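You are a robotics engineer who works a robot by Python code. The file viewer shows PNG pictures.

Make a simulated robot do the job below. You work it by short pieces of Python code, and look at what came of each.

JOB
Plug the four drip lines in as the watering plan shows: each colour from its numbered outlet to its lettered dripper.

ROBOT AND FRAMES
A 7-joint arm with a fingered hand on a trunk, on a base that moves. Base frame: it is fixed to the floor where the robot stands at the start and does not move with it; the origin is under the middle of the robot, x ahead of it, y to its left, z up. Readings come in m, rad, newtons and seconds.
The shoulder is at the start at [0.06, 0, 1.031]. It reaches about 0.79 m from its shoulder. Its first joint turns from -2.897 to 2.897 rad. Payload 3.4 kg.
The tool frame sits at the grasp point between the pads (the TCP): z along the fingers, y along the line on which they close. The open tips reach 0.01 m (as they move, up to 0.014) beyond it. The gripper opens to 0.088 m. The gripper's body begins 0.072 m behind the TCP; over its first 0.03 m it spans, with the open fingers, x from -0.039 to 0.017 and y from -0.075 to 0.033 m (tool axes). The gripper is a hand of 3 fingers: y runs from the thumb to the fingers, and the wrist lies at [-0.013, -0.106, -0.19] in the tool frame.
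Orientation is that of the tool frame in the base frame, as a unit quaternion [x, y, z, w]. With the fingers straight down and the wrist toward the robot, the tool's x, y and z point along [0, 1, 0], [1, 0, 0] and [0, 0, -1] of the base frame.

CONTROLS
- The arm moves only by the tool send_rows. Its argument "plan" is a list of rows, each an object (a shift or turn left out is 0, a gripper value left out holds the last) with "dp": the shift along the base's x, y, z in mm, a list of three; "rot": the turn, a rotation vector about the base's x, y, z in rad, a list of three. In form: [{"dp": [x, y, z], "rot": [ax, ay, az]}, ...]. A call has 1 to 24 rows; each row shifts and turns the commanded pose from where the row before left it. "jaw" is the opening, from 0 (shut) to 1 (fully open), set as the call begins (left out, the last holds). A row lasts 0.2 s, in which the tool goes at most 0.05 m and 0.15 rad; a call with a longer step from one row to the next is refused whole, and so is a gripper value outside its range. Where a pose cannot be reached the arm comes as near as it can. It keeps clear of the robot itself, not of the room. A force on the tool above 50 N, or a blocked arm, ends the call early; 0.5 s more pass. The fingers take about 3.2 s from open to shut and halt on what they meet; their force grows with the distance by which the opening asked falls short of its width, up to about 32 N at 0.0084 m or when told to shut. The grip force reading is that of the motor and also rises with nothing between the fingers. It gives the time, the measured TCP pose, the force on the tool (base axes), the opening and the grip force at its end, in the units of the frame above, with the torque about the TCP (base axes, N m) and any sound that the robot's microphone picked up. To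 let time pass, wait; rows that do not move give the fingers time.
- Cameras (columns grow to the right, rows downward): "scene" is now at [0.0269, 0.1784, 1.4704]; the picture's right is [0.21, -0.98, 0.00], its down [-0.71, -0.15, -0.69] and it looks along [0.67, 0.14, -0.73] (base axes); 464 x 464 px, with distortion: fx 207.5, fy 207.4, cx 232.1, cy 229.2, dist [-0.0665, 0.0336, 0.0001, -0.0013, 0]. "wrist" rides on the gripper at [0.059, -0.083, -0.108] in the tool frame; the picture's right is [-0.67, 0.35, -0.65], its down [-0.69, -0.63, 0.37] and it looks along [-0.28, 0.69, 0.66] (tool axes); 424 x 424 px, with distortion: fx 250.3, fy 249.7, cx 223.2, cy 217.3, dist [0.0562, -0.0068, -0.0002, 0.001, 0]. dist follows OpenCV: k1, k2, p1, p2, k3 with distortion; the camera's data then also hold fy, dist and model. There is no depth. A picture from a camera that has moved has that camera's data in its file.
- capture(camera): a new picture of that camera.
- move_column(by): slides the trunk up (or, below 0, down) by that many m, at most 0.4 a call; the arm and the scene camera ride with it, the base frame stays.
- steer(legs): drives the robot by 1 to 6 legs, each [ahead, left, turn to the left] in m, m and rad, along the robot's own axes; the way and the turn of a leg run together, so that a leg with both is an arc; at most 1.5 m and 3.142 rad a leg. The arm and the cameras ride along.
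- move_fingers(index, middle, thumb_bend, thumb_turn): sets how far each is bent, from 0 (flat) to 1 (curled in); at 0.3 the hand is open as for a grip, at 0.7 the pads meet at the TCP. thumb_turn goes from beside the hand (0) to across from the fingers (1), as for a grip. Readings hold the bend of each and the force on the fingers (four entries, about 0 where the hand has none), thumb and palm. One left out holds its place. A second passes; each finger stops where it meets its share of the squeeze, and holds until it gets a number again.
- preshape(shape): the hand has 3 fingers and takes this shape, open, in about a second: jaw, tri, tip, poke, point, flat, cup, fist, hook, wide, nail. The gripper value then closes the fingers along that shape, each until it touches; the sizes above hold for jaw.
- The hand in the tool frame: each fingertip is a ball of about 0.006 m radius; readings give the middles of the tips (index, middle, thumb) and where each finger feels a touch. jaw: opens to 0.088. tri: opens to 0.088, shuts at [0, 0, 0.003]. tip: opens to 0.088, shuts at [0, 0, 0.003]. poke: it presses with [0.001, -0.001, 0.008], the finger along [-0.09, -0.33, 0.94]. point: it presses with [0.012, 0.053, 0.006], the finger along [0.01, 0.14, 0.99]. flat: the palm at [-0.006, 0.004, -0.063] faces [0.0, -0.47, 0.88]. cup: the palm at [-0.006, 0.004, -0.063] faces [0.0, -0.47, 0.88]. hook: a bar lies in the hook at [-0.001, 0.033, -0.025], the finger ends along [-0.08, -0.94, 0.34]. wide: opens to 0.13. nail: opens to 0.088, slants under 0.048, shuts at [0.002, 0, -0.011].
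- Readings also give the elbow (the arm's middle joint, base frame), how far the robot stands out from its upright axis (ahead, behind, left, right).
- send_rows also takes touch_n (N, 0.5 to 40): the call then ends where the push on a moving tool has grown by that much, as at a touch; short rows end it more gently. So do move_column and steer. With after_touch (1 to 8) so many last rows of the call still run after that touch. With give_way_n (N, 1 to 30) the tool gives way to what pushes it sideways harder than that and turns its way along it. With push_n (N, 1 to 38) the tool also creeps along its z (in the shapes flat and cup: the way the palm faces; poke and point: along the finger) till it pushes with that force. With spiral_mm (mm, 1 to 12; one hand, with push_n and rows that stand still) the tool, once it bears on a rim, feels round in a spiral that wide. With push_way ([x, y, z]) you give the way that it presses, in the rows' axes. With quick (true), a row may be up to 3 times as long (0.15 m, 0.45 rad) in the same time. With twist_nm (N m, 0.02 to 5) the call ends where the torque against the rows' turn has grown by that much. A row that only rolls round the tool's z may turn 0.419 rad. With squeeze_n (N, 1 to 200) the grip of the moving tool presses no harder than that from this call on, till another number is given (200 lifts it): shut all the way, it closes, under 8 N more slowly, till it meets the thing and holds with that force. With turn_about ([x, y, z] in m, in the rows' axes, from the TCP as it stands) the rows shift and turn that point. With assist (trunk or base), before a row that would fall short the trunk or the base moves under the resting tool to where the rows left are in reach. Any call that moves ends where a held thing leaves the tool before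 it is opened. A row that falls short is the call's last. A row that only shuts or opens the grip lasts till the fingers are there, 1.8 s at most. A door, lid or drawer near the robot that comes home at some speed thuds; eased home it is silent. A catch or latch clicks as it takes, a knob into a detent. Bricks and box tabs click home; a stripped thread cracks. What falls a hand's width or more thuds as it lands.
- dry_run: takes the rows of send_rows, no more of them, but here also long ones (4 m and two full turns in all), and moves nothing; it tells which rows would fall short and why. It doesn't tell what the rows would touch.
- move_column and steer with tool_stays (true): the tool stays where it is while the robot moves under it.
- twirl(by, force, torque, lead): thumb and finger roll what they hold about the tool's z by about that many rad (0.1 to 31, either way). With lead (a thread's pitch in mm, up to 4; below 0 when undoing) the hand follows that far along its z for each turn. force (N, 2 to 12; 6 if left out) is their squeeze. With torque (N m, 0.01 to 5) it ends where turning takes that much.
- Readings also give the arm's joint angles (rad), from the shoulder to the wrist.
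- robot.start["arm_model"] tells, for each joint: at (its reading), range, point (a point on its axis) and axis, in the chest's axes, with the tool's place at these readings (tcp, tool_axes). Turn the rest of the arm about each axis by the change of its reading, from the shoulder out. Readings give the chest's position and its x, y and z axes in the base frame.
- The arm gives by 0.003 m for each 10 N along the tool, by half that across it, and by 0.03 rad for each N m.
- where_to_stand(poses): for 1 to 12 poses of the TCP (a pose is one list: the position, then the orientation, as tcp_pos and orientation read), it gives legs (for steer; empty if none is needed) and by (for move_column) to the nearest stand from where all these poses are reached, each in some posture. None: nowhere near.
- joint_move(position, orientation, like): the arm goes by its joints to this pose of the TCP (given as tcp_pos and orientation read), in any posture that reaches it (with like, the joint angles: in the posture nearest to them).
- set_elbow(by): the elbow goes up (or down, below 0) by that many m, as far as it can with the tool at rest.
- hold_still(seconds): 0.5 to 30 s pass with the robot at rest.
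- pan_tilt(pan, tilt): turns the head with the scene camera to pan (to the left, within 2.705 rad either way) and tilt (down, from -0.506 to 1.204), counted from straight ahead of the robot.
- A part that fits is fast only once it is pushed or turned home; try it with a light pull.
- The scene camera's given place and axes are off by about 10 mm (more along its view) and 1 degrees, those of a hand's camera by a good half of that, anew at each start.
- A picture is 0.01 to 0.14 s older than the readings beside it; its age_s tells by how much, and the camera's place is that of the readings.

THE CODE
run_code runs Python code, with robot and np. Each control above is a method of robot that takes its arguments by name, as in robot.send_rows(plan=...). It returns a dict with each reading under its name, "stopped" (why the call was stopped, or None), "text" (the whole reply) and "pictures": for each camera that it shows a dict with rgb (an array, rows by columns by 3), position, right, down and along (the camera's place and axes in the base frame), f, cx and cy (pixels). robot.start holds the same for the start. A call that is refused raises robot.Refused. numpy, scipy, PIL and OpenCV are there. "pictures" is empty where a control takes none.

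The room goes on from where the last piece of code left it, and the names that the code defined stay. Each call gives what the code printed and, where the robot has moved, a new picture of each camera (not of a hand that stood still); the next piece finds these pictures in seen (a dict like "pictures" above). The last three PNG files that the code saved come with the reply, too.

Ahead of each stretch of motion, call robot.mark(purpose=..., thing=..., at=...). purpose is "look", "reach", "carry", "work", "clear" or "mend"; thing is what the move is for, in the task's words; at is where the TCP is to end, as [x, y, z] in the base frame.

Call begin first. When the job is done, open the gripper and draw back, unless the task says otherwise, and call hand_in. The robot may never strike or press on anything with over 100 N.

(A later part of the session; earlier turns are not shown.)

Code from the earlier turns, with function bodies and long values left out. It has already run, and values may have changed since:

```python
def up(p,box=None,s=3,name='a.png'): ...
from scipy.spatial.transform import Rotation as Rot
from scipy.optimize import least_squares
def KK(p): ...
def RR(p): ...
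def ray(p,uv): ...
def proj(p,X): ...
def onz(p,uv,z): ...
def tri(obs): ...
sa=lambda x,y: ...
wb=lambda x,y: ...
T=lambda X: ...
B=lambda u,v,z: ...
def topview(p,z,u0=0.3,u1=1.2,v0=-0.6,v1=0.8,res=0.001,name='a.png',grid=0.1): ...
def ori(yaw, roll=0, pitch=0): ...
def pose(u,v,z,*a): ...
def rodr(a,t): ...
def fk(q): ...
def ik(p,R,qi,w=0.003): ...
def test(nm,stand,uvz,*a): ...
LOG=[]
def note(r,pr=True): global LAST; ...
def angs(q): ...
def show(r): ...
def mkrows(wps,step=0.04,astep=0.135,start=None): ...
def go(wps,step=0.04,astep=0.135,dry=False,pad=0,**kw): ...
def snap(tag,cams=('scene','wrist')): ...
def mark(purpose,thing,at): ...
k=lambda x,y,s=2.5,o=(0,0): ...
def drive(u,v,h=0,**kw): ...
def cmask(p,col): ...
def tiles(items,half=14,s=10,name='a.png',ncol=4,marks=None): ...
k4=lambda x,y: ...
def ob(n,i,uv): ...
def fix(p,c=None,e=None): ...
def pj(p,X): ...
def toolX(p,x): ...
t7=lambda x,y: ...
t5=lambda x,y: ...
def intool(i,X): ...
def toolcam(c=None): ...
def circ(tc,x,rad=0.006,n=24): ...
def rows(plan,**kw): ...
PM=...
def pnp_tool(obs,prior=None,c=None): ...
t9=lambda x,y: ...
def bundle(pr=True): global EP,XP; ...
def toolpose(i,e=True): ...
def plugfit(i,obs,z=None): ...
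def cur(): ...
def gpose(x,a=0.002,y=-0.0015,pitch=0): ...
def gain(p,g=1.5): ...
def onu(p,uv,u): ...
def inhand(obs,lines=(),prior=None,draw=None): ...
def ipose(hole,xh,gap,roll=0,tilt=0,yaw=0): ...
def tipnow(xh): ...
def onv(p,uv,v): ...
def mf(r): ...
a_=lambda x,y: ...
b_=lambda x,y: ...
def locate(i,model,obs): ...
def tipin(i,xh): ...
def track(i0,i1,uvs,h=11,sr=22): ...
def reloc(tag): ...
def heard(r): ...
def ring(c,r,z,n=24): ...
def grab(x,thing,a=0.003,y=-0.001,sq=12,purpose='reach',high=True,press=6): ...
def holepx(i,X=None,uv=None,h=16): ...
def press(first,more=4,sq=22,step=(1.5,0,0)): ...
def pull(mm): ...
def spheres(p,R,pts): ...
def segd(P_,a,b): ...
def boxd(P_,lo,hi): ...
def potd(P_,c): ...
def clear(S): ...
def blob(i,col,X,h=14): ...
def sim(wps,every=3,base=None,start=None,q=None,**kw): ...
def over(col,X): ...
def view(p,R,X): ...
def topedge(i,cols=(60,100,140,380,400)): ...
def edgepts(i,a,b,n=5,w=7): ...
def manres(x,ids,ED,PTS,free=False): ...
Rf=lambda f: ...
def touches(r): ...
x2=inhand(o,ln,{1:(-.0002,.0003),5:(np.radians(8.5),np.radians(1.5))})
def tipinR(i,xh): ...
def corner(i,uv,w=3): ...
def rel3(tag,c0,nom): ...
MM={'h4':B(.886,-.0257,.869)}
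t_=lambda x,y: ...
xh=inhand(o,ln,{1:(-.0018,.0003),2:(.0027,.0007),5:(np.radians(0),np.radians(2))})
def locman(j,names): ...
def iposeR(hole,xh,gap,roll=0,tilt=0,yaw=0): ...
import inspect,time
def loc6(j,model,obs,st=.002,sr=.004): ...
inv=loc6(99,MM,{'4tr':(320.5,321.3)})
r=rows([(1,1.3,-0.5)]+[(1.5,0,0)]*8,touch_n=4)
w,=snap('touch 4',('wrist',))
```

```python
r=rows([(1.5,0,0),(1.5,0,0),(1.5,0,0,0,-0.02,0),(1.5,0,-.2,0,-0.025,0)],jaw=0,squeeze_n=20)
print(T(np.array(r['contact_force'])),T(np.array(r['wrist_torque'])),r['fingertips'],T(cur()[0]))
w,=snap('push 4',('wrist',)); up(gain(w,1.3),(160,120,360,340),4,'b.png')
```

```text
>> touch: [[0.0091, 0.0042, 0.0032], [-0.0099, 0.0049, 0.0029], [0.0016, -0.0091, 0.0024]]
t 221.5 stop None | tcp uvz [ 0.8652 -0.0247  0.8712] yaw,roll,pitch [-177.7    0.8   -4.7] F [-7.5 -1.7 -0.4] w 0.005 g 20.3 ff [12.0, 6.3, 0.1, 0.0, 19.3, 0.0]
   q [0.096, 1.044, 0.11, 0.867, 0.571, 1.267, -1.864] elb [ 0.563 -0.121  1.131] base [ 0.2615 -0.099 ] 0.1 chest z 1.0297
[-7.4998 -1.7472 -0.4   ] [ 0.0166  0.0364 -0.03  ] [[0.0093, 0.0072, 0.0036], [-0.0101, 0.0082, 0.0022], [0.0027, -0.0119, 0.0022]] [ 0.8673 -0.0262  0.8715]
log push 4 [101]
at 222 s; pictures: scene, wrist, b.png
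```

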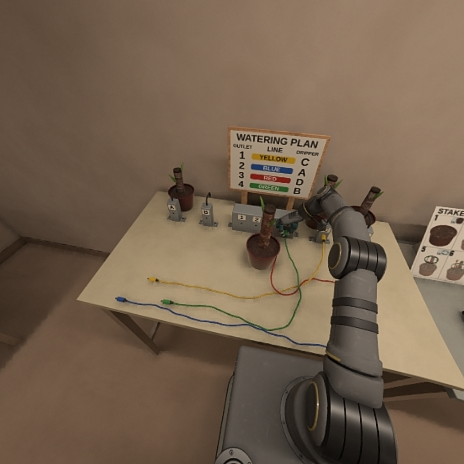

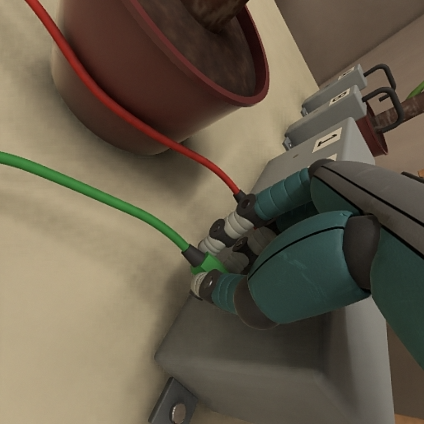

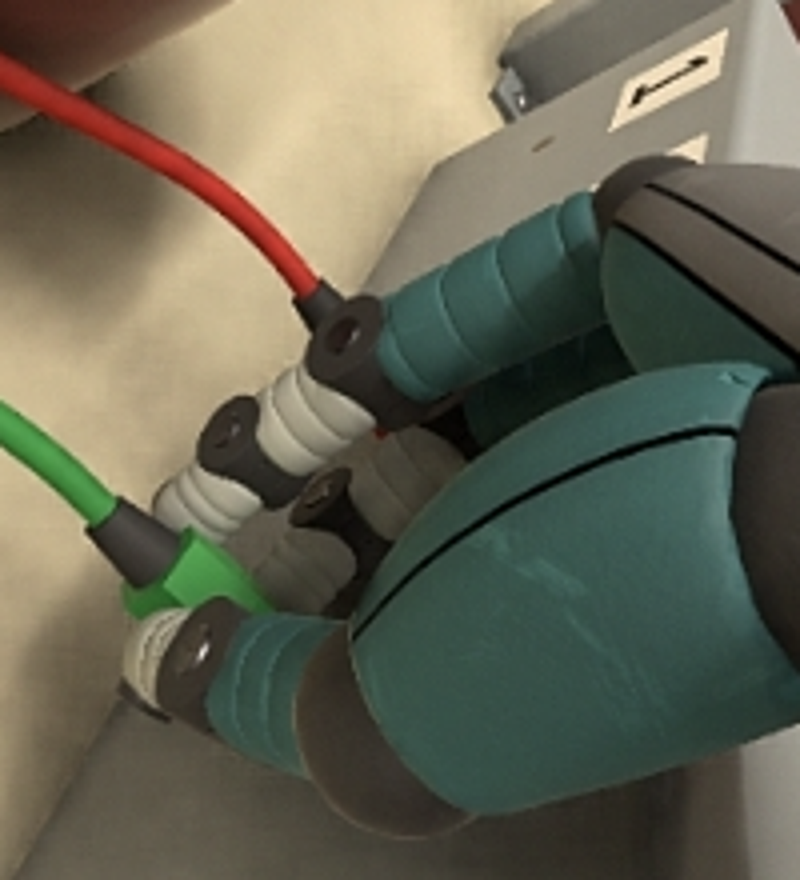

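```python
r=press([(1.5,0,0,0,-0.02,0),(1.5,0,-.2,0,-0.02,0),(1.5,0,0),(1.5,0,0)],more=3,sq=20)
up(gain(LOG[-1],1.3),(160,120,360,340),4,'b.png')
```

```text
>> touch: [[0.0033, 0.0058, 0.0025], [-0.0091, 0.0041, 0.003], [0.0033, -0.0067, 0.0027]]
t 222.9 stop None | tcp uvz [ 0.8697 -0.0228  0.8705] yaw,roll,pitch [-177.4    0.3   -6.6] F [-14.6   0.2  -1.6] w 0.0051 g 19.8 ff [12.0, 6.9, 0.0, 0.0, 20.7, 0.0]
   q [0.103, 1.038, 0.12, 0.883, 0.579, 1.236, -1.894] elb [ 0.564 -0.122  1.137] base [ 0.2615 -0.099 ] 0.1 chest z 1.0319
   total 6.0 M [-0.02  0.05  0.07] [[0.004, 0.0088, 0.0036], [-0.0101, 0.0082, 0.0022], [0.0046, -0.0113, 0.0019]] [ 0.8702 -0.0227  0.8707]
  >> touch: [[0.0053, 0.0059, 0.0043], [-0.0095, 0.006, 0.0051], [0.0054, -0.0064, 0.0031]]
t 223.9 stop None | tcp uvz [ 0.873  -0.0228  0.8718] yaw,roll,pitch [-177.     0.7   -6.7] F [-16.8   0.5  -0.7] w 0.0047 g 19.8 ff [13.8, 13.0, 0.1, 0.0, 19.8, 0.1]
   q [0.098, 1.061, 0.117, 0.84, 0.572, 1.255, -1.885] elb [ 0.565 -0.124  1.129] base [ 0.2615 -0.099 ] 0.1 chest z 1.0319
   total 9.0 M [0.  0.1 0.1] [[0.0048, 0.0081, 0.0042], [-0.0092, 0.0072, 0.0032], [0.0067, -0.0099, 0.0019]] [ 0.8741 -0.0236  0.8722]
  >> touch: [[0.006, 0.006, 0.0043], [-0.0095, 0.0068, 0.0062], [0.0067, -0.0068, 0.0033]]
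t 224.6 stop None | tcp uvz [ 0.8734 -0.0225  0.8719] yaw,roll,pitch [-176.9    0.6   -6.5] F [-23.1   0.2   0.5] w 0.0046 g 20.3 ff [13.2, 17.8, 0.0, 0.0, 20.0, 0.1]
   q [0.094, 1.075, 0.117, 0.813, 0.569, 1.269, -1.878] elb [ 0.566 -0.121  1.127] base [ 0.2615 -0.099 ] 0.1 chest z 1.0302
   total 12.0 M [-0.02  0.1   0.14] [[0.0048, 0.0081, 0.0042], [-0.0078, 0.0084, 0.0034], [0.0071, -0.0109, 0.0017]] [ 0.8746 -0.024   0.8719]
  >> touch: [[0.0061, 0.0064, 0.0044], [-0.01, 0.0059, 0.0072], [0.0073, -0.0068, 0.0027]]
t 225.4 stop None | tcp uvz [ 0.8739 -0.0217  0.8711] yaw,roll,pitch [-176.8    0.5   -6.3] F [-31.4  -0.3   2.5] w 0.0047 g 19.9 ff [13.3, 24.3, 0.1, 0.1, 20.0, 0.0]
   q [0.093, 1.094, 0.115, 0.78, 0.567, 1.285, -1.871] elb [ 0.568 -0.122  1.123] base [ 0.2613 -0.0991] 0.1 chest z 1.0311
   total 15.0 M [0.01 0.11 0.18] [[0.0048, 0.0081, 0.0042], [-0.0078, 0.0084, 0.0034], [0.0067, -0.0099, 0.0012]] [ 0.8747 -0.0234  0.8714]
log pressed [102]
at 225 s; pictures: scene, wrist, b.png
```

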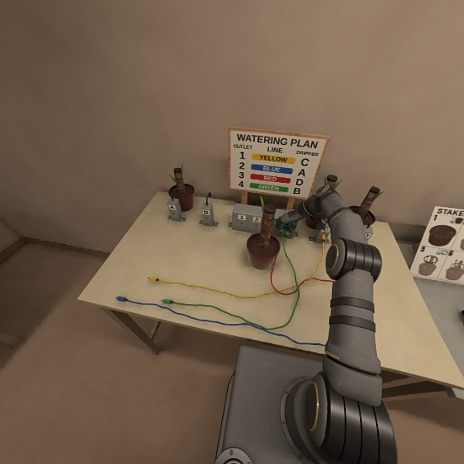

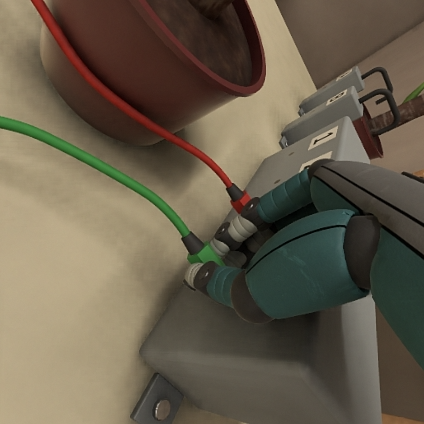

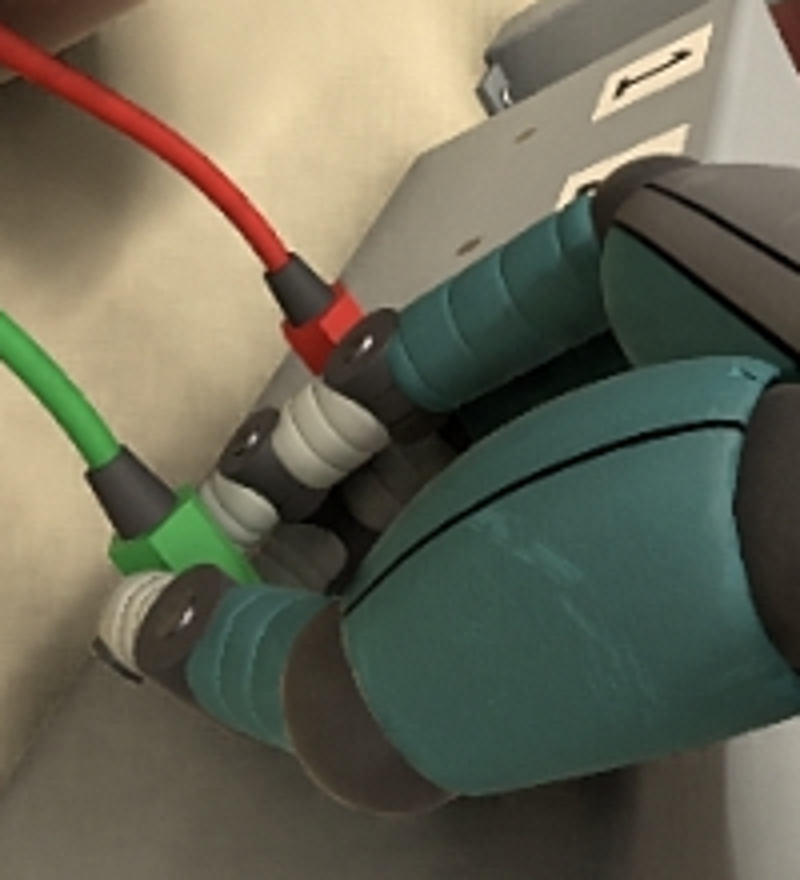

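```python
p=fix(LOG[102])
tiles([(gain(p,1.4),(200,252)),(gain(p,1.4),(238,198)),(gain(p,1.2),(310,155)),(gain(p,1.6),(160,365))],half=36,s=7,ncol=2,marks=[pj(p,np.array(list(MM.values())))]*4)
print(PM)
```

```text
{1: (0.012, 0.00375, -0.0065), 2: (0.012, -0.00375, -0.0065), 3: (0.012, -0.0075, 0), 4: (-0.012, 0.00375, -0.0065), 5: (-0.012, -0.00375, -0.0065), 6: (-0.012, -0.0075, 0), 't': (0.0198, 0, 0), 'b': (-0.022, 0, 0), 7: (0.012, -0.00375, 0.0065), 0: (0.012, 0.0075, 0), 8: (-0.012, 0.0075, 0), 'B': (0.0222, 0, 0), 'T': (-0.0203, 0, 0)}
at 225 s; pictures: a.png
```

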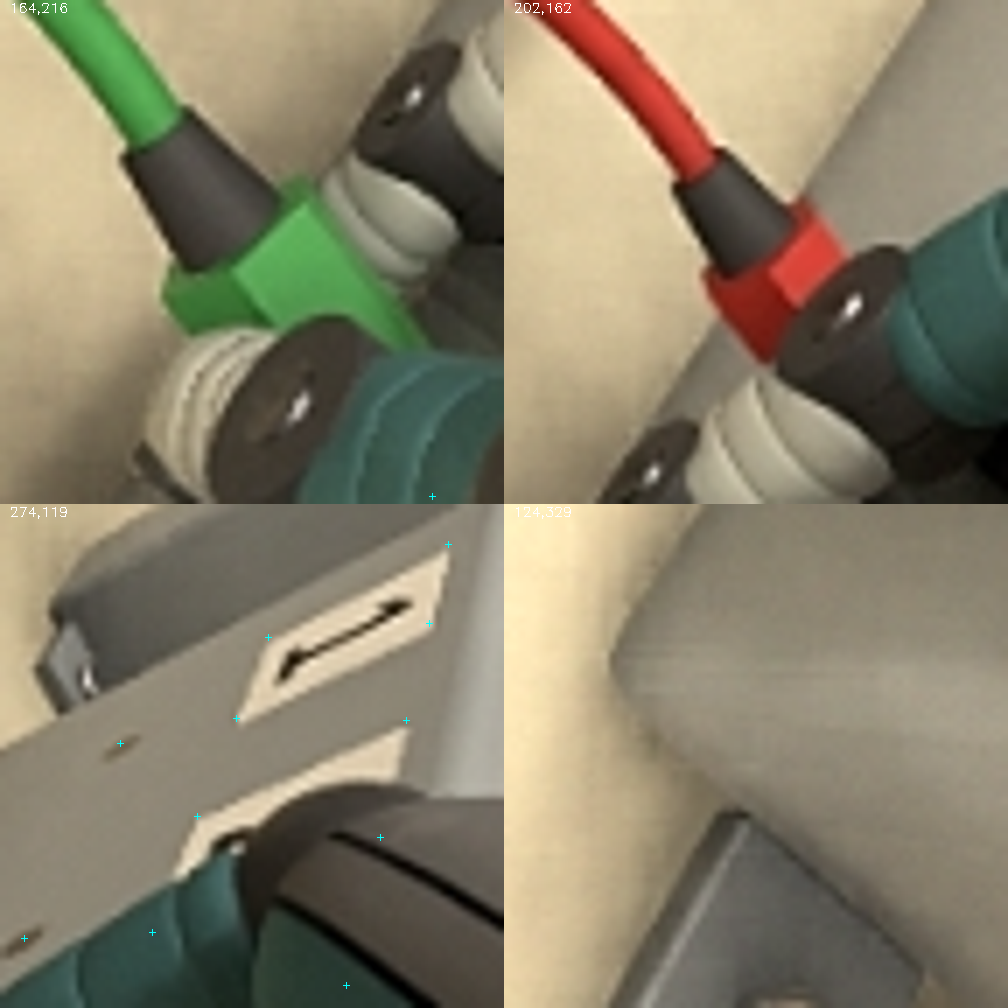

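```python
g=k(156,130,7,(164,216)); rd=k(698-504,166,7,(202,162))
for nm,px,v in (('green',g,-0.0257),('red',rd,0.035)):
    print(nm,T(onz(p,px,0.869)),T(onv(p,px,v)))
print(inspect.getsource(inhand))
x2=inhand({'B':g,1:k(303,196,7,(164,216)),2:k(232,268,7,(164,216)),3:k(166,289,7,(164,216)),0:k(302,174,7,(164,216))},[],xh)
print(T(tipinR(102,x2)))
```

```text
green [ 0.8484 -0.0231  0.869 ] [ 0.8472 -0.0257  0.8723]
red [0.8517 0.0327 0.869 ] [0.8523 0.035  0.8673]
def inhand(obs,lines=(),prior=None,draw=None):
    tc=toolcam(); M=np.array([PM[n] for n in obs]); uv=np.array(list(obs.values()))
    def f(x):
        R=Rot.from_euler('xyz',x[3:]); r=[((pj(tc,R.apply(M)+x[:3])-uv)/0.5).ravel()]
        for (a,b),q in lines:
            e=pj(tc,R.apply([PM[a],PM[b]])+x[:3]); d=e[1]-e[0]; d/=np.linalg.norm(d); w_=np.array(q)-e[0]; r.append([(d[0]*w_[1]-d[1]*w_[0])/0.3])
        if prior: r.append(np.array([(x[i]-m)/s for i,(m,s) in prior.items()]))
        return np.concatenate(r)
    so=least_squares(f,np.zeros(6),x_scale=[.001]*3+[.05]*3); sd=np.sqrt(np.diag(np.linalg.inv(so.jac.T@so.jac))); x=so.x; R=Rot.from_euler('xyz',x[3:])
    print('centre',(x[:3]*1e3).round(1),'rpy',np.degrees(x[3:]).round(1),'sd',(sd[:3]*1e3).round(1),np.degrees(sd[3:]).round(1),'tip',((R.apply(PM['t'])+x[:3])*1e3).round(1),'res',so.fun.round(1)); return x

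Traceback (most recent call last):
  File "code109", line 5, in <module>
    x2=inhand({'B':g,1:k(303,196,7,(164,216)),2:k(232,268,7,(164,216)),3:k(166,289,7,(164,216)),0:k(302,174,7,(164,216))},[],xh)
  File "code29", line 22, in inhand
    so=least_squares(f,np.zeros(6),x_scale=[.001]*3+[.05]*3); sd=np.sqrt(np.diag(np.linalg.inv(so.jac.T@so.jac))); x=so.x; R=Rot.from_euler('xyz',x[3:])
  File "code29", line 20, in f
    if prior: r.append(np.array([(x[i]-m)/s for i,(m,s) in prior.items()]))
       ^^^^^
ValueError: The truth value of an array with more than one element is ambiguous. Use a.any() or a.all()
at 225 s; pictures: none, as the robot has not moved
```

```python
x2=inhand({'B':g,1:k(303,196,7,(164,216)),2:k(232,268,7,(164,216)),3:k(166,289,7,(164,216)),0:k(302,174,7,(164,216))},[((1,4),k(395,318,7,(164,216))),((2,5),k(272,320,7,(164,216)))],{1:(-0.0008,0.0007)})
print(T(tipinR(102,x2)))
p0,R0=toolpose(102,False)
print(T(p0), [T(p0+R0.apply(np.array(t))) for t in r['fingertips']])
print(T((R0*Rot.from_euler('xyz',x2[3:])).apply([-1,0,0])))
```

```text
centre [ 3.9 -0.3  2.5] rpy [-21.9   2.1  10.1] sd [0.4 0.6 0.8] [1.7 1.7 1.3] tip [23.4  3.1  1.8] res [-0.  -0.5  0.3  0.7 -0.4 -1.1 -0.9  2.2  0.8 -0.9 -0.5  0.6  0.7]
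[ 0.8912 -0.0264  0.8699]
[ 0.8747 -0.0234  0.8714] [array([ 0.8699, -0.0155,  0.8666]), array([ 0.8823, -0.0145,  0.8688]), array([ 0.8687, -0.0336,  0.8696])]
[ 0.9901 -0.1199  0.0724]
at 225 s; pictures: none, as the robot has not moved
```

```python
mark('mend','green line plug into outlet 4 (slid in the fingers)',B(0.864,-0.0257,0.872))
r=rows([(-4,0,0),(-4,-.5,0),(-3.5,-.5,0)])
print(T(np.array(r['contact_force'])),T(cur()[0]))
r=rows([(0,0,0)]*3,jaw=0.27)
print(T(np.array(r['contact_force'])),T(cur()[0]),r['fingertips'])
w,=snap('loosened 4',('wrist',)); tiles([(gain(w,1.4),(208,258))],half=45,s=10,ncol=1,marks=[[]])
```

```text
>> touch: [[0.0047, 0.0058, 0.0038], [-0.0083, 0.0046, 0.0028], [0.0059, -0.0071, 0.0031]]
t 226.3 stop None | tcp uvz [ 0.8716 -0.0226  0.8731] yaw,roll,pitch [-177.     0.5   -7.1] F [-4.1  2.6  0.1] w 0.0044 g 19.9 ff [14.6, 8.6, 0.1, 0.1, 19.2, 0.1]
   q [0.105, 1.035, 0.122, 0.885, 0.576, 1.234, -1.901] elb [ 0.564 -0.123  1.134] base [ 0.2619 -0.099 ] 0.1 chest z 1.0301
[-4.0775  2.6275  0.1   ] [ 0.8724 -0.023   0.8708]
  >> mean force: [-0.77, 0.31, 0.48]
t 228.9 stop None | tcp uvz [ 0.8714 -0.0221  0.8727] yaw,roll,pitch [-177.     0.5   -7.1] F [-1.   0.2  1.3] w 0.0239 g 0.0 ff [0.0, 0.2, 0.1, 0.0, 0.0, 0.0]
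   q [0.103, 1.031, 0.124, 0.89, 0.574, 1.229, -1.902] elb [ 0.565 -0.123  1.135] base [ 0.2616 -0.0991] 0.1 chest z 1.0301
[-0.9929  0.2327  1.3   ] [ 0.8722 -0.0225  0.8705] [[0.0047, 0.0182, 0.0033], [-0.0087, 0.0191, 0.0041], [0.0008, -0.0189, 0.0027]]
log loosened 4 [103]
at 229 s; pictures: scene, wrist, a.png
```

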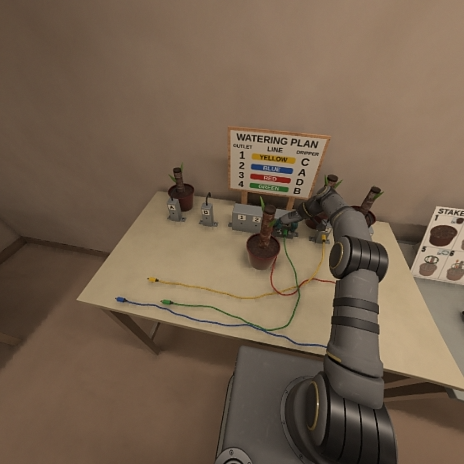

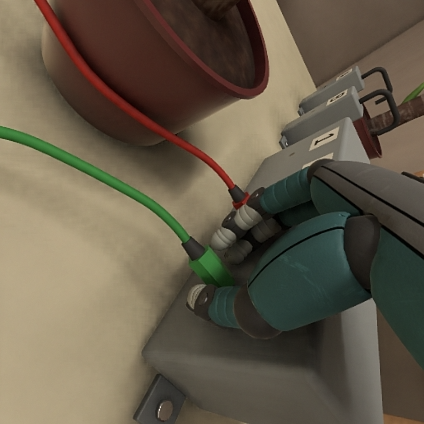

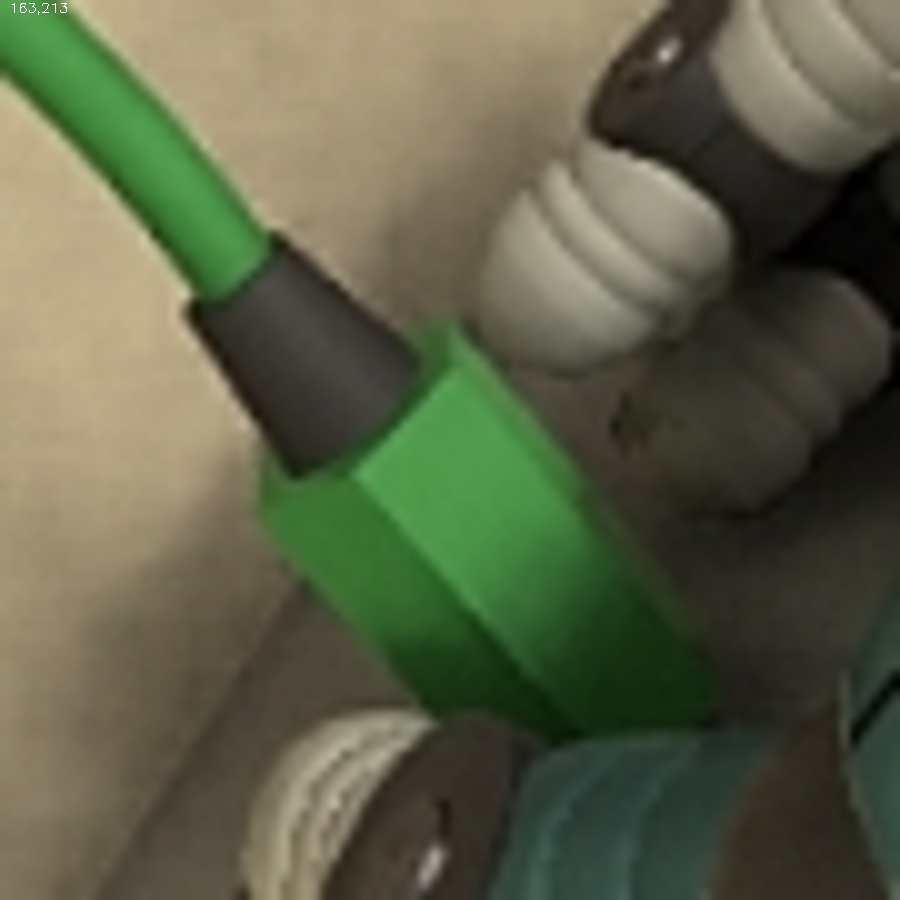

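```python
o=(163,213)
x2=inhand({'B':k(234,270,10,o),1:k(455,358,10,o),2:k(354,472,10,o),3:k(262,508,10,o),0:k(452,318,10,o),4:k(716,708,10,o)},[((2,5),k(560,722,10,o)),((3,6),k(410,697,10,o))],None)
p0,R0=toolpose(103,False)
print(T(tipinR(103,x2)),T(p0+R0.apply(x2[:3])),T((R0*Rot.from_euler('xyz',x2[3:])).apply([-1,0,0])))
p=fix(LOG[103]); print(T(onv(p,k(234,270,10,o),-0.0257)),T(onz(p,k(234,270,10,o),0.869)))
```

```text
centre [ 1.8 -1.8  2.9] rpy [-22.    3.1   7.6] sd [0.5 0.7 1. ] [1.6 1.4 1.1] tip [21.4  0.9  1.8] res [ 1.  -0.5  0.1  1.8 -0.1 -1.1 -1.5  0.4  0.1  0.3  0.8 -1.2  0.  -0.3]
[ 0.891  -0.0261  0.8688] [ 0.8708 -0.0244  0.8674] [ 0.9942 -0.0834  0.0679]
[ 0.8471 -0.0257  0.8695] [ 0.8473 -0.0253  0.869 ]
at 229 s; pictures: none, as the robot has not moved
```

```python
r=rows([(-4,-.7,0),(-3.5,-.6,0)])
r=rows([(0,0,0)]*4,jaw=0,squeeze_n=27)
print(T(np.array(r['contact_force'])),T(cur()[0]),r['fingertips'])
w,=snap('regrip 4',('wrist',)); tiles([(gain(w,1.4),(208,258))],half=45,s=10,ncol=1,marks=[[]])
```

```text
t 229.8 stop None | tcp uvz [ 0.8647 -0.0246  0.8725] yaw,roll,pitch [-177.6    0.6   -7. ] F [0.1 0.5 0.1] w 0.0239 g 0.0 ff [0.0, 0.0, 0.0, 0.0, 0.1, 0.0]
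   q [0.117, 0.988, 0.127, 0.97, 0.581, 1.197, -1.92] elb [ 0.559 -0.125  1.144] base [ 0.2616 -0.0991] 0.1 chest z 1.0301
  >> mean force: [-0.15, 0.06, 0.03]
  >> touch: [[0.0056, 0.0069, 0.0039], [-0.0082, 0.0076, 0.0034], [-0.0001, -0.0055, 0.0022]]
t 231.9 stop None | tcp uvz [ 0.8651 -0.0246  0.8721] yaw,roll,pitch [-177.6    0.6   -7. ] F [ 1.4 -1.  -0.8] w 0.0069 g 27.4 ff [15.4, 10.2, 0.1, 0.0, 26.4, 0.1]
   q [0.115, 0.99, 0.127, 0.969, 0.581, 1.197, -1.918] elb [ 0.558 -0.123  1.148] base [ 0.2616 -0.0991] 0.1 chest z 1.0301
[ 1.4225 -0.978  -0.8   ] [ 0.865  -0.027   0.8688] [[0.0054, 0.01, 0.0027], [-0.0074, 0.0104, 0.004], [0.0007, -0.009, 0.002]]
log regrip 4 [104]
at 232 s; pictures: scene, wrist, a.png
```

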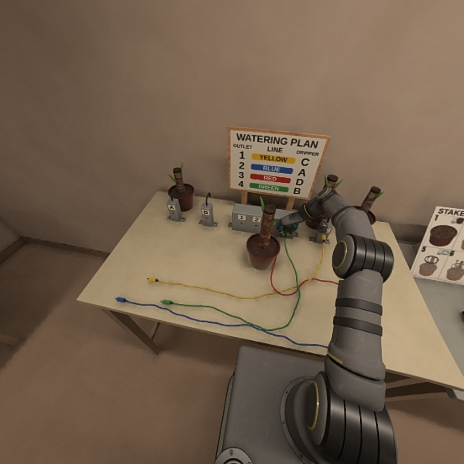

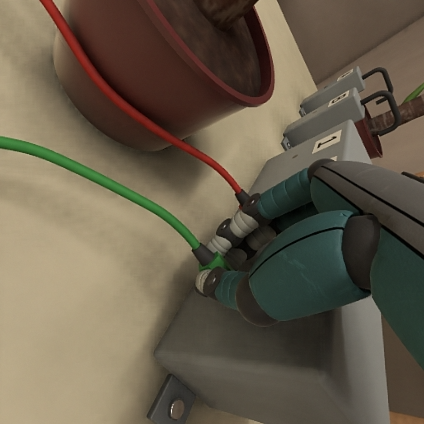

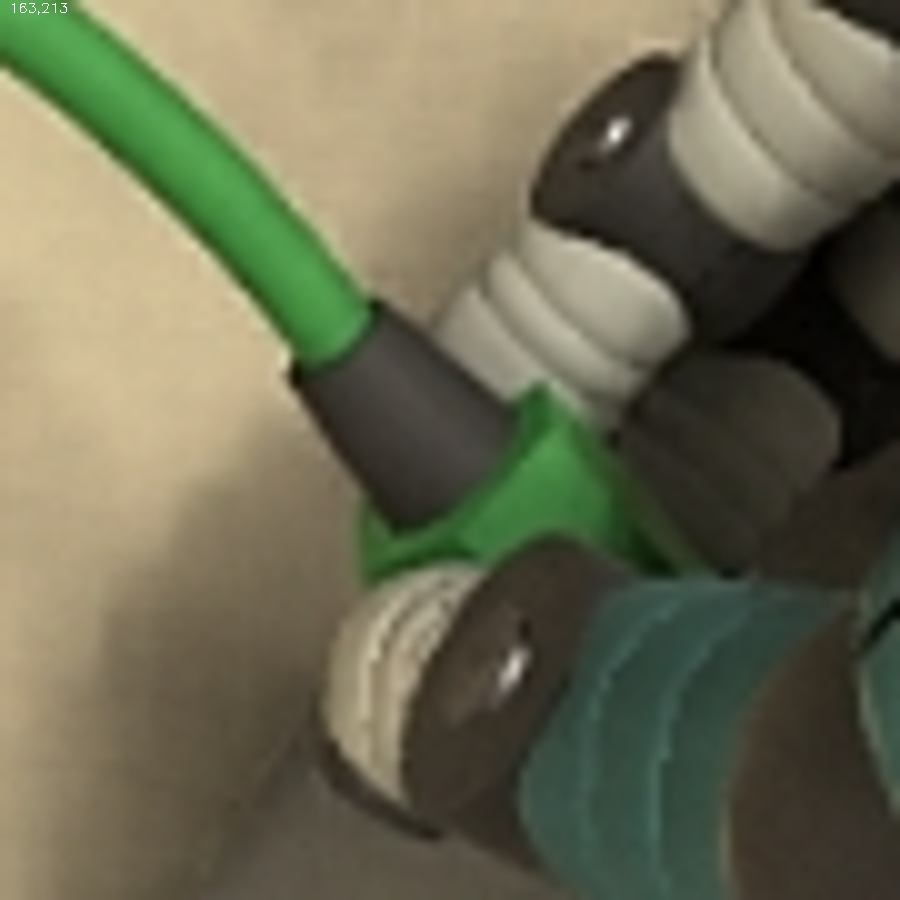

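```python
mark('work','green line plug into outlet 4',B(0.871,-0.0257,0.872))
r=press([(2,0,0)]*4+[(1.5,0,0)],more=2,sq=27)
tiles([(gain(LOG[-1],1.4),(208,258))],half=45,s=10,ncol=1,marks=[[]],name='b.png')
p=fix(LOG[-1]); print(pj(p,B(0.852,-0.0257,0.869)))
```

```text
>> touch: [[0.0054, 0.0069, 0.0036], [-0.0073, 0.0062, 0.0028], [0.0019, -0.0057, 0.002]]
  >> heard: snap
t 233.2 stop None | tcp uvz [ 0.8702 -0.0258  0.871 ] yaw,roll,pitch [-177.3    0.7   -6.7] F [-11.2  -1.2   0.6] w 0.0069 g 26.9 ff [16.9, 9.4, 0.1, 0.1, 26.5, 0.1]
   q [0.108, 1.035, 0.124, 0.89, 0.572, 1.232, -1.897] elb [ 0.564 -0.123  1.137] base [ 0.2614 -0.099 ] 0.1 chest z 1.0309
   total 9.5 M [-0.03 -0.02  0.06] [[0.0054, 0.01, 0.0027], [-0.0075, 0.0106, 0.0033], [0.0023, -0.0088, 0.002]] [ 0.87   -0.0269  0.8711]
log pressed [105]
[[196.6833 244.3959]]
at 233 s; pictures: scene, wrist, b.png
```

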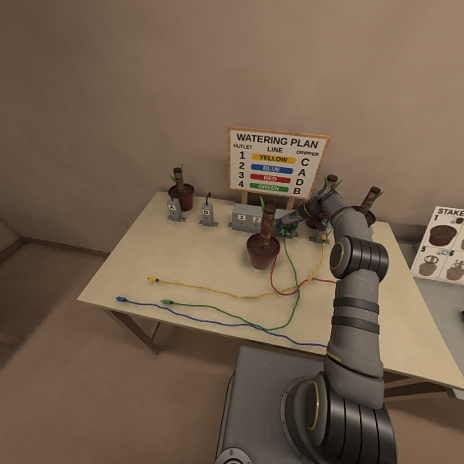

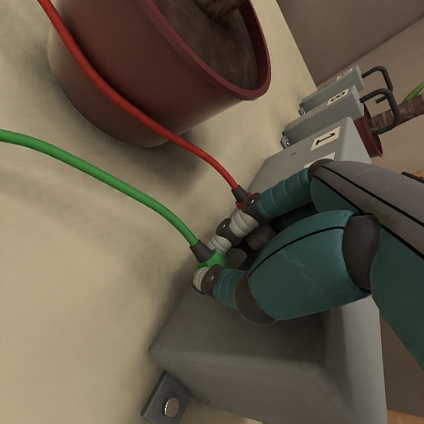

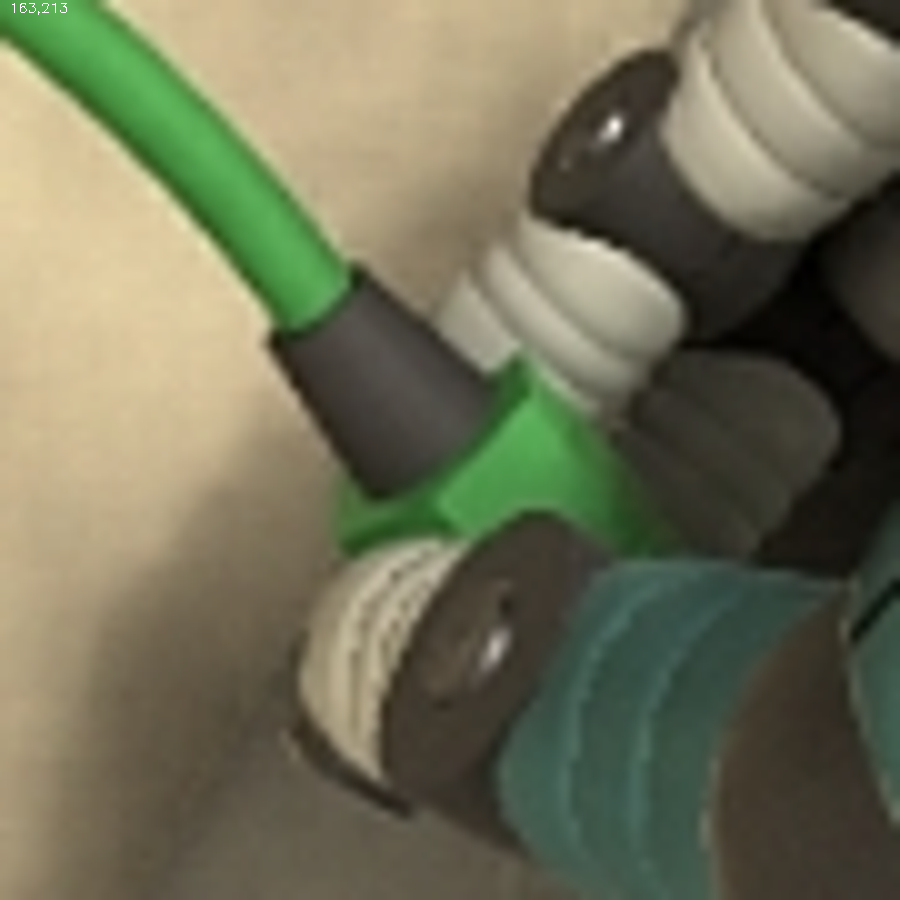

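```python
F=pull(8)
w,=snap('pulled 4',('wrist',)); print(pj(fix(w),B(0.852,-0.0257,0.869)))
if F>2.5:
    mark('clear','green line plug in outlet 4',B(0.855,-0.04,0.90))
    r=rows([(F/2.2,0,0),(0,0,0)],jaw=0.34)
    w2,=snap('released 4',('wrist',)); tiles([(gain(w,1.4),(208,258)),(gain(w2,1.4),(208,258))],half=45,s=6,ncol=2,marks=[pj(fix(x),B(0.852,-0.0257,0.869)) for x in (w,w2)],name='b.png')
```

```text
>> touch: [[0.0059, 0.0071, 0.0027], [-0.0084, 0.0064, 0.0032], [-0.0001, -0.0056, 0.0017]]
t 234.4 stop None | tcp uvz [ 0.8685 -0.0256  0.8721] yaw,roll,pitch [-177.6    0.6   -7. ] F [3.2 0.5 0.5] w 0.0067 g 27.3 ff [16.0, 11.9, 0.0, 0.1, 26.8, 0.0]
   q [0.117, 0.998, 0.129, 0.949, 0.578, 1.206, -1.915] elb [ 0.558 -0.128  1.146] base [ 0.2618 -0.0991] 0.1 chest z 1.0308
   pull [3.2 0.5 0.5] [ 0.8675 -0.0272  0.8708]
log pulled 4 [106]
[[200.2073 247.2029]]
t 235.4 stop None | tcp uvz [ 0.8682 -0.0252  0.8726] yaw,roll,pitch [-177.6    0.6   -7. ] F [ 0.4 -0.2 -0.3] w 0.0221 g 0.1 ff [0.0, 0.0, 0.1, 0.0, 0.1, 0.0]
   q [0.115, 1.002, 0.129, 0.942, 0.576, 1.21, -1.911] elb [ 0.561 -0.127  1.144] base [ 0.2615 -0.099 ] 0.1 chest z 1.0308
log released 4 [107]
at 236 s; pictures: scene, wrist, b.png
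```

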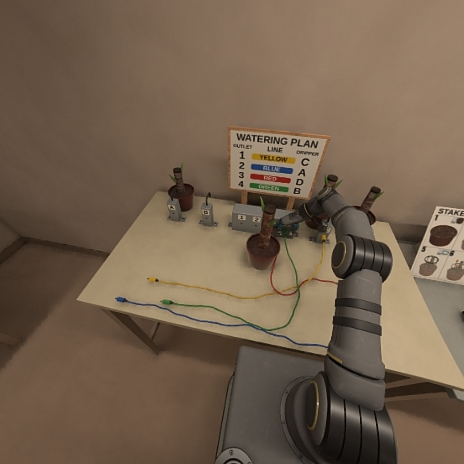

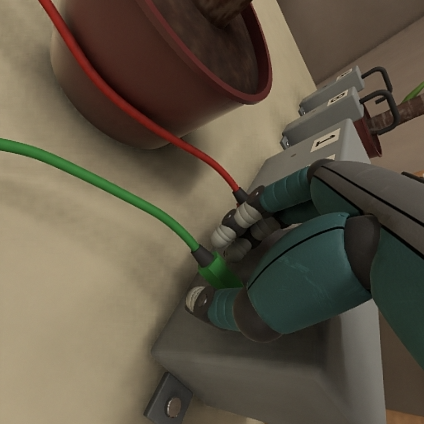

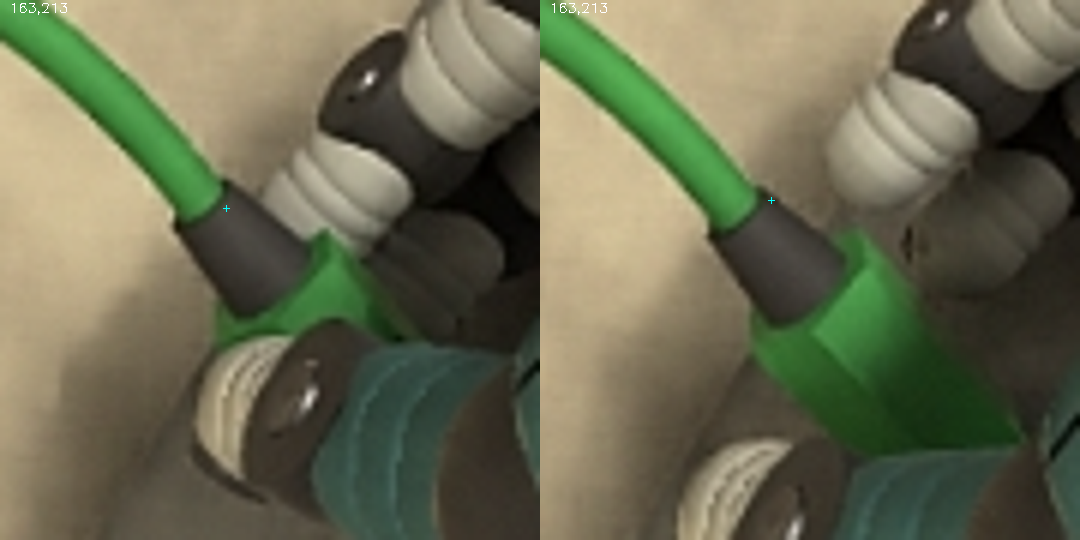

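```python
s,=snap('scene after 4',('scene',)); up(gain(s,1.2),(80,140,440,400),3,'a.png')
```

```text
log scene after 4 [108]
at 236 s; pictures: a.png
```

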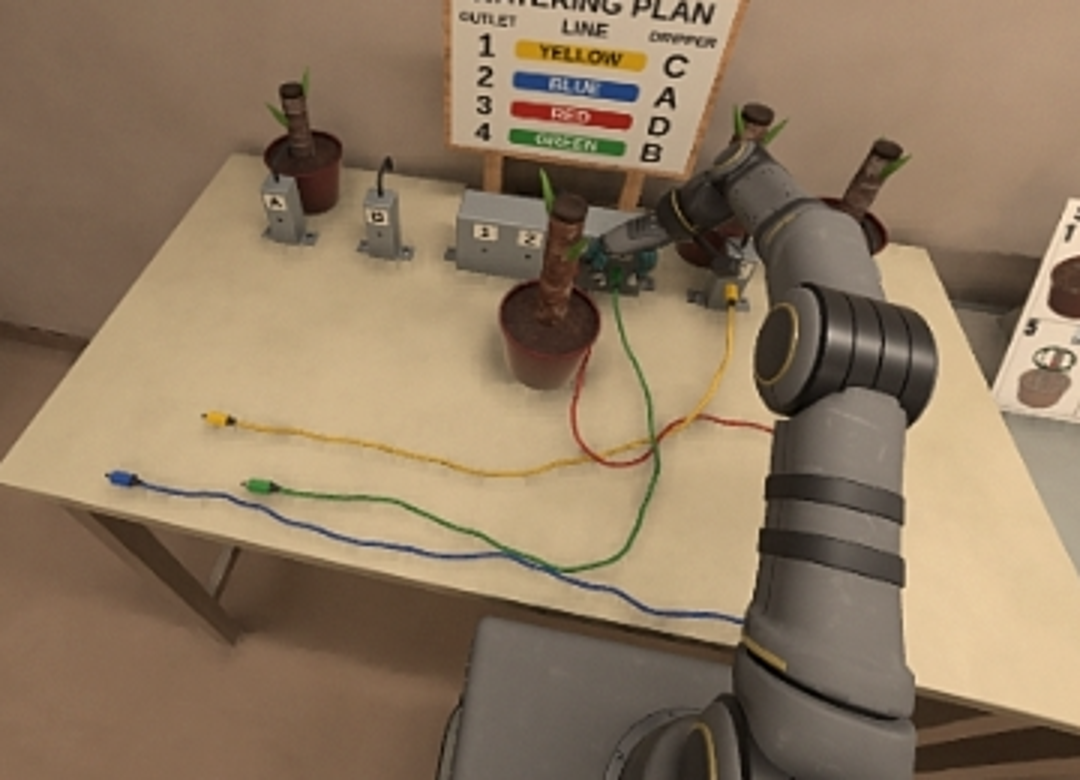

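```python
print(XP)
for st in [(0.2616,-0.099,1.03),(0.2616,0.0,1.03),(0.2616,0.10,1.03),(0.2616,0.17,1.03)]:
    test('bR fwd',st,(0.493,-0.267,0.83),-90,0); test('bR rev',st,(0.493,-0.267,0.83),90,0)
for st in [(0.2616,0.13,1.03),(0.2616,0.17,1.03),(0.2616,0.22,1.03),(0.2616,0.26,1.03),(0.2616,0.3,1.03),(0.2616,0.33,1.03)]:
    test('2',st,(0.872,0.0955,0.872),0,0); test('1',st,(0.872,0.156,0.872),0,0); test('B',st,(0.872,0.304,0.872),0,-9); test('Brev',st,(0.872,0.304,0.872),180,0);test('Arev',st,(0.872,0.453,0.872),180,0)
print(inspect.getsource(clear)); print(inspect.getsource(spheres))
```

```text
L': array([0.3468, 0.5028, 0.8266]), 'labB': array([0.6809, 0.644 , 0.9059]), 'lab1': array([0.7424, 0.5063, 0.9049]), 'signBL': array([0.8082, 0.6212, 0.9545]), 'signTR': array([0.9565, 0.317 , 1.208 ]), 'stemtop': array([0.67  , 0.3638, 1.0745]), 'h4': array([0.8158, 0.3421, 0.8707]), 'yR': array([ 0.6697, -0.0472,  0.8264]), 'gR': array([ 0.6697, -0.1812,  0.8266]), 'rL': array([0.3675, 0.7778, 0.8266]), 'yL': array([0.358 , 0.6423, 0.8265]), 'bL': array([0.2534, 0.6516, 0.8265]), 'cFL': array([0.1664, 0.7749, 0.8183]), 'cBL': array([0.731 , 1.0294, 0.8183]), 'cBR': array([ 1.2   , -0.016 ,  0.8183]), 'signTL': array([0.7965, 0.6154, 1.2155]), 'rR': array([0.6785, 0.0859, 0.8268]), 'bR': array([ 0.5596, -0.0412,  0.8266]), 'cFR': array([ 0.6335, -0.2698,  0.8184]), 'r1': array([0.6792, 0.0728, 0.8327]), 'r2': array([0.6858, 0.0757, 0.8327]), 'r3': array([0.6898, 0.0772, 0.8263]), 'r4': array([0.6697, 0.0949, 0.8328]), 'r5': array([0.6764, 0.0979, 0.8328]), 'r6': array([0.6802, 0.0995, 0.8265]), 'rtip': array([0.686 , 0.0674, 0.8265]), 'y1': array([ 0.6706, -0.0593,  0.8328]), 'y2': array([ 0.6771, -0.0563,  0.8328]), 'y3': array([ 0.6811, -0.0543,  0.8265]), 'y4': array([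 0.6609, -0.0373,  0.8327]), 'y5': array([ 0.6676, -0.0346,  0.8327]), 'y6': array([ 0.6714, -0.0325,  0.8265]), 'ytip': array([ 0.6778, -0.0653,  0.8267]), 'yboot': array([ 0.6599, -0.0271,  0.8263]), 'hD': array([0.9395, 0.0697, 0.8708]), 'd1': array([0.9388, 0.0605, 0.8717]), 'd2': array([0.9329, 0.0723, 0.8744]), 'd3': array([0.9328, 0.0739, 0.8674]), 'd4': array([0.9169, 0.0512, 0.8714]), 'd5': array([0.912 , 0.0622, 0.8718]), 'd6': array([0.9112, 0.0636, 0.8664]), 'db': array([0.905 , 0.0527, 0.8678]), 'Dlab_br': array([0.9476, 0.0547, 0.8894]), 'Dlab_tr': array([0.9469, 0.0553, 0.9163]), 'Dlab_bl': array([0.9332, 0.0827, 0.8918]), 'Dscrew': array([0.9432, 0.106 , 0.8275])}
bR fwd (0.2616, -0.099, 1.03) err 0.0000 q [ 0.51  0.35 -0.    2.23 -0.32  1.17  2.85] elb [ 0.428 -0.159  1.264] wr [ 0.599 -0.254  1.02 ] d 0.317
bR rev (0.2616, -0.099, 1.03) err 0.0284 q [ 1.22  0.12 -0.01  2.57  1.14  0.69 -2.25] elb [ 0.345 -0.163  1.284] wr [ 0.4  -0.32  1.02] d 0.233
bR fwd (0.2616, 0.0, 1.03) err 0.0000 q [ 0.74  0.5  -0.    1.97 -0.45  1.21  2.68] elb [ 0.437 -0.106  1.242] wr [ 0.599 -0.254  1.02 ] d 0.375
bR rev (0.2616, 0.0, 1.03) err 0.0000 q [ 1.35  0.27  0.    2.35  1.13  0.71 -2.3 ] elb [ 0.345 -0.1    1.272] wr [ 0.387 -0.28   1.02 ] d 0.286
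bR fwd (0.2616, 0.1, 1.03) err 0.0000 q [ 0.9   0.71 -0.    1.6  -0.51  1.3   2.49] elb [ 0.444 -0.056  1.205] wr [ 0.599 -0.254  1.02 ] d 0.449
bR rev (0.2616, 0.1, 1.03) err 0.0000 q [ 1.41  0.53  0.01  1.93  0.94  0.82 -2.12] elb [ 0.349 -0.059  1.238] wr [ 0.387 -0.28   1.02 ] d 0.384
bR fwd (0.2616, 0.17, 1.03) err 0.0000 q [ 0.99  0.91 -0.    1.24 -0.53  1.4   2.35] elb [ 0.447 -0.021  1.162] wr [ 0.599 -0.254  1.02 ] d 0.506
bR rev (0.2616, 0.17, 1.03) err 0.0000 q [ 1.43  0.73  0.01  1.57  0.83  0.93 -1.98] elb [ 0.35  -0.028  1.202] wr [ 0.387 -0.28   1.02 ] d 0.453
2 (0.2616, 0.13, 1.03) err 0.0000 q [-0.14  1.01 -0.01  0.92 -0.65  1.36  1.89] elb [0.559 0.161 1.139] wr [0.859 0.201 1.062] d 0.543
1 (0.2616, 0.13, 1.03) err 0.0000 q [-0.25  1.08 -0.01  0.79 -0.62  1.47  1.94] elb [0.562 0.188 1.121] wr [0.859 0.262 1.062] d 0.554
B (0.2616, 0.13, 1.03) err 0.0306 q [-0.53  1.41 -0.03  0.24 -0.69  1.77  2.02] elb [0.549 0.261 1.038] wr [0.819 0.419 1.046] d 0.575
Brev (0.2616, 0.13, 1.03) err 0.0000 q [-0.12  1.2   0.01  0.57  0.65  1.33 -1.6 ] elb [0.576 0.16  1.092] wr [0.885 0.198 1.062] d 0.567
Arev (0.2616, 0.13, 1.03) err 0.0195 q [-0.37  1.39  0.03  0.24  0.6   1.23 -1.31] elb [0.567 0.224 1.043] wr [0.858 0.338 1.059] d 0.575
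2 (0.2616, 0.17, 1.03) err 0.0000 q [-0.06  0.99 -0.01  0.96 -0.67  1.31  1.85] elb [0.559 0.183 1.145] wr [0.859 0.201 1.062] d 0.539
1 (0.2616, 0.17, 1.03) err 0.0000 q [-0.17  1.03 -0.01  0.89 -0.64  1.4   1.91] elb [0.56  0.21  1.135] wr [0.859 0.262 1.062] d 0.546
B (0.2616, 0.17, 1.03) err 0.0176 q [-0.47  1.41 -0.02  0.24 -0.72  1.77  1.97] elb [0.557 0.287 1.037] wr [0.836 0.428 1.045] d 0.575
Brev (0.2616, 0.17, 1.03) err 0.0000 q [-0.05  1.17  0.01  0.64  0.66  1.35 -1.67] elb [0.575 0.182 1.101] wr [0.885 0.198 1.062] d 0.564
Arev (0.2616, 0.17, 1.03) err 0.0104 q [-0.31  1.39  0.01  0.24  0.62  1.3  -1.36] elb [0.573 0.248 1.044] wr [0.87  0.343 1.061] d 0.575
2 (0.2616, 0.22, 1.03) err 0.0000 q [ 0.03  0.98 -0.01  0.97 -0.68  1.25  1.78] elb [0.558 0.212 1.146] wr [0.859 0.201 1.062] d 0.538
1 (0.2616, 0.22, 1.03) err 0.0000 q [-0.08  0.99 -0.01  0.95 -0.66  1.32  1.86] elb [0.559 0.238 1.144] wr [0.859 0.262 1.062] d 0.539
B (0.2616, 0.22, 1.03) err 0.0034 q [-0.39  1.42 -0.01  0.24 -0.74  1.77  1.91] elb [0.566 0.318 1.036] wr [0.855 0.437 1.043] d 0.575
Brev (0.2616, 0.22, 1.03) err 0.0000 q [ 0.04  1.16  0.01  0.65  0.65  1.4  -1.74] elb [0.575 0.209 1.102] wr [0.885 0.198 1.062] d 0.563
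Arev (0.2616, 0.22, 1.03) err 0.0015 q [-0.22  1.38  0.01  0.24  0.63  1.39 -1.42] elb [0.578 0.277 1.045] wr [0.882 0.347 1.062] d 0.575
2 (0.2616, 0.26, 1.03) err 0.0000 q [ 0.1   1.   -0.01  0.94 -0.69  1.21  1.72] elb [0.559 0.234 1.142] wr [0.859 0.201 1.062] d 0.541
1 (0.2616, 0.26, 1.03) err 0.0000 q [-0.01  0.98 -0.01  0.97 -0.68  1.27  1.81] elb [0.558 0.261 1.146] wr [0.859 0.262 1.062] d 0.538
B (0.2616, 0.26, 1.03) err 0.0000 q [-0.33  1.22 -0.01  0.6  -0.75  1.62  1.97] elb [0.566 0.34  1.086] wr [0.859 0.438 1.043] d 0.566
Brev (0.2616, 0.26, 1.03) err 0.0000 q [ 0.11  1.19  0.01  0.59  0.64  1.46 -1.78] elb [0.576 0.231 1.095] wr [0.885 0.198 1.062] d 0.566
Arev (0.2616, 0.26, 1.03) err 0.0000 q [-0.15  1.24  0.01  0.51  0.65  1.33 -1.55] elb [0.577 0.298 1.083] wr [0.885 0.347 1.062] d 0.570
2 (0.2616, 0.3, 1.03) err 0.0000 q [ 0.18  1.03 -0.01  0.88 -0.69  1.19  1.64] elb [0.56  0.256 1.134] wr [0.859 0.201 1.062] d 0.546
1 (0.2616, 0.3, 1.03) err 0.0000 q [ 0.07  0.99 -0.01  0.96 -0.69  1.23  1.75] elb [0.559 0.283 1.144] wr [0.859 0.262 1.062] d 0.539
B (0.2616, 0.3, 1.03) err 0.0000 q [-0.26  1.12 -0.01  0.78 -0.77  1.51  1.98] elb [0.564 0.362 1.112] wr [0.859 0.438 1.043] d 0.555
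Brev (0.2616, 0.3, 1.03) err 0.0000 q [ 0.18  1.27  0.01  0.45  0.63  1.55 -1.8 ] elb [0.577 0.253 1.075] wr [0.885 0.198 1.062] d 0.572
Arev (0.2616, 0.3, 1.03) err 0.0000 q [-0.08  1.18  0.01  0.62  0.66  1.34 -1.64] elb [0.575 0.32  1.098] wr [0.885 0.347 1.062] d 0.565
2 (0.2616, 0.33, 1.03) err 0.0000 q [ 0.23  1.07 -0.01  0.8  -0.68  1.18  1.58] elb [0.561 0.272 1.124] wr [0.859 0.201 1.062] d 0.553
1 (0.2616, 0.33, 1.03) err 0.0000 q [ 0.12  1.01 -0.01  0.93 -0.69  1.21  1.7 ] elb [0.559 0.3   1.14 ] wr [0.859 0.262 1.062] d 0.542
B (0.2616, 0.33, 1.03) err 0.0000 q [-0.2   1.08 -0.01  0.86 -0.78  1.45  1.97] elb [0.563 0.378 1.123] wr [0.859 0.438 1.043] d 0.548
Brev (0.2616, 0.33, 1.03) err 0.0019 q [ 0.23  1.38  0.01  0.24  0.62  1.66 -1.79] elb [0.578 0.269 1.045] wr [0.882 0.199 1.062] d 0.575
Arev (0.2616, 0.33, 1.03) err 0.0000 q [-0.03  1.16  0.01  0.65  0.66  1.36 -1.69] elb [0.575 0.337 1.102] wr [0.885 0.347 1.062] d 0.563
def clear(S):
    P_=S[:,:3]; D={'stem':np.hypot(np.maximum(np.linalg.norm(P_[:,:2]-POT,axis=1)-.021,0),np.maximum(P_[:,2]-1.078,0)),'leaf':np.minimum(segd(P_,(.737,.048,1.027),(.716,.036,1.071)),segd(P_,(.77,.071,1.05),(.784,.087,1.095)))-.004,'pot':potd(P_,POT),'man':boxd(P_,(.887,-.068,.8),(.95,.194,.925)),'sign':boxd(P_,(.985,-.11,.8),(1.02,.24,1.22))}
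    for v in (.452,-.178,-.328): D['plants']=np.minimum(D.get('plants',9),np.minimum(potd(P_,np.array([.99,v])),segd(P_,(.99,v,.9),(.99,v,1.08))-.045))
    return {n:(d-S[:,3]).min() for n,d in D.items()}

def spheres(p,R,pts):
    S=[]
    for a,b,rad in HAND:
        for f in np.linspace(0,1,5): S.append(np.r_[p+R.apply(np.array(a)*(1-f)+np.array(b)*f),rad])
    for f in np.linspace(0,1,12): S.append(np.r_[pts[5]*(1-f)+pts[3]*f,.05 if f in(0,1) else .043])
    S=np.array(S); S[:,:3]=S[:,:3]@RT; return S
at 236 s; pictures: none, as the robot has not moved
```

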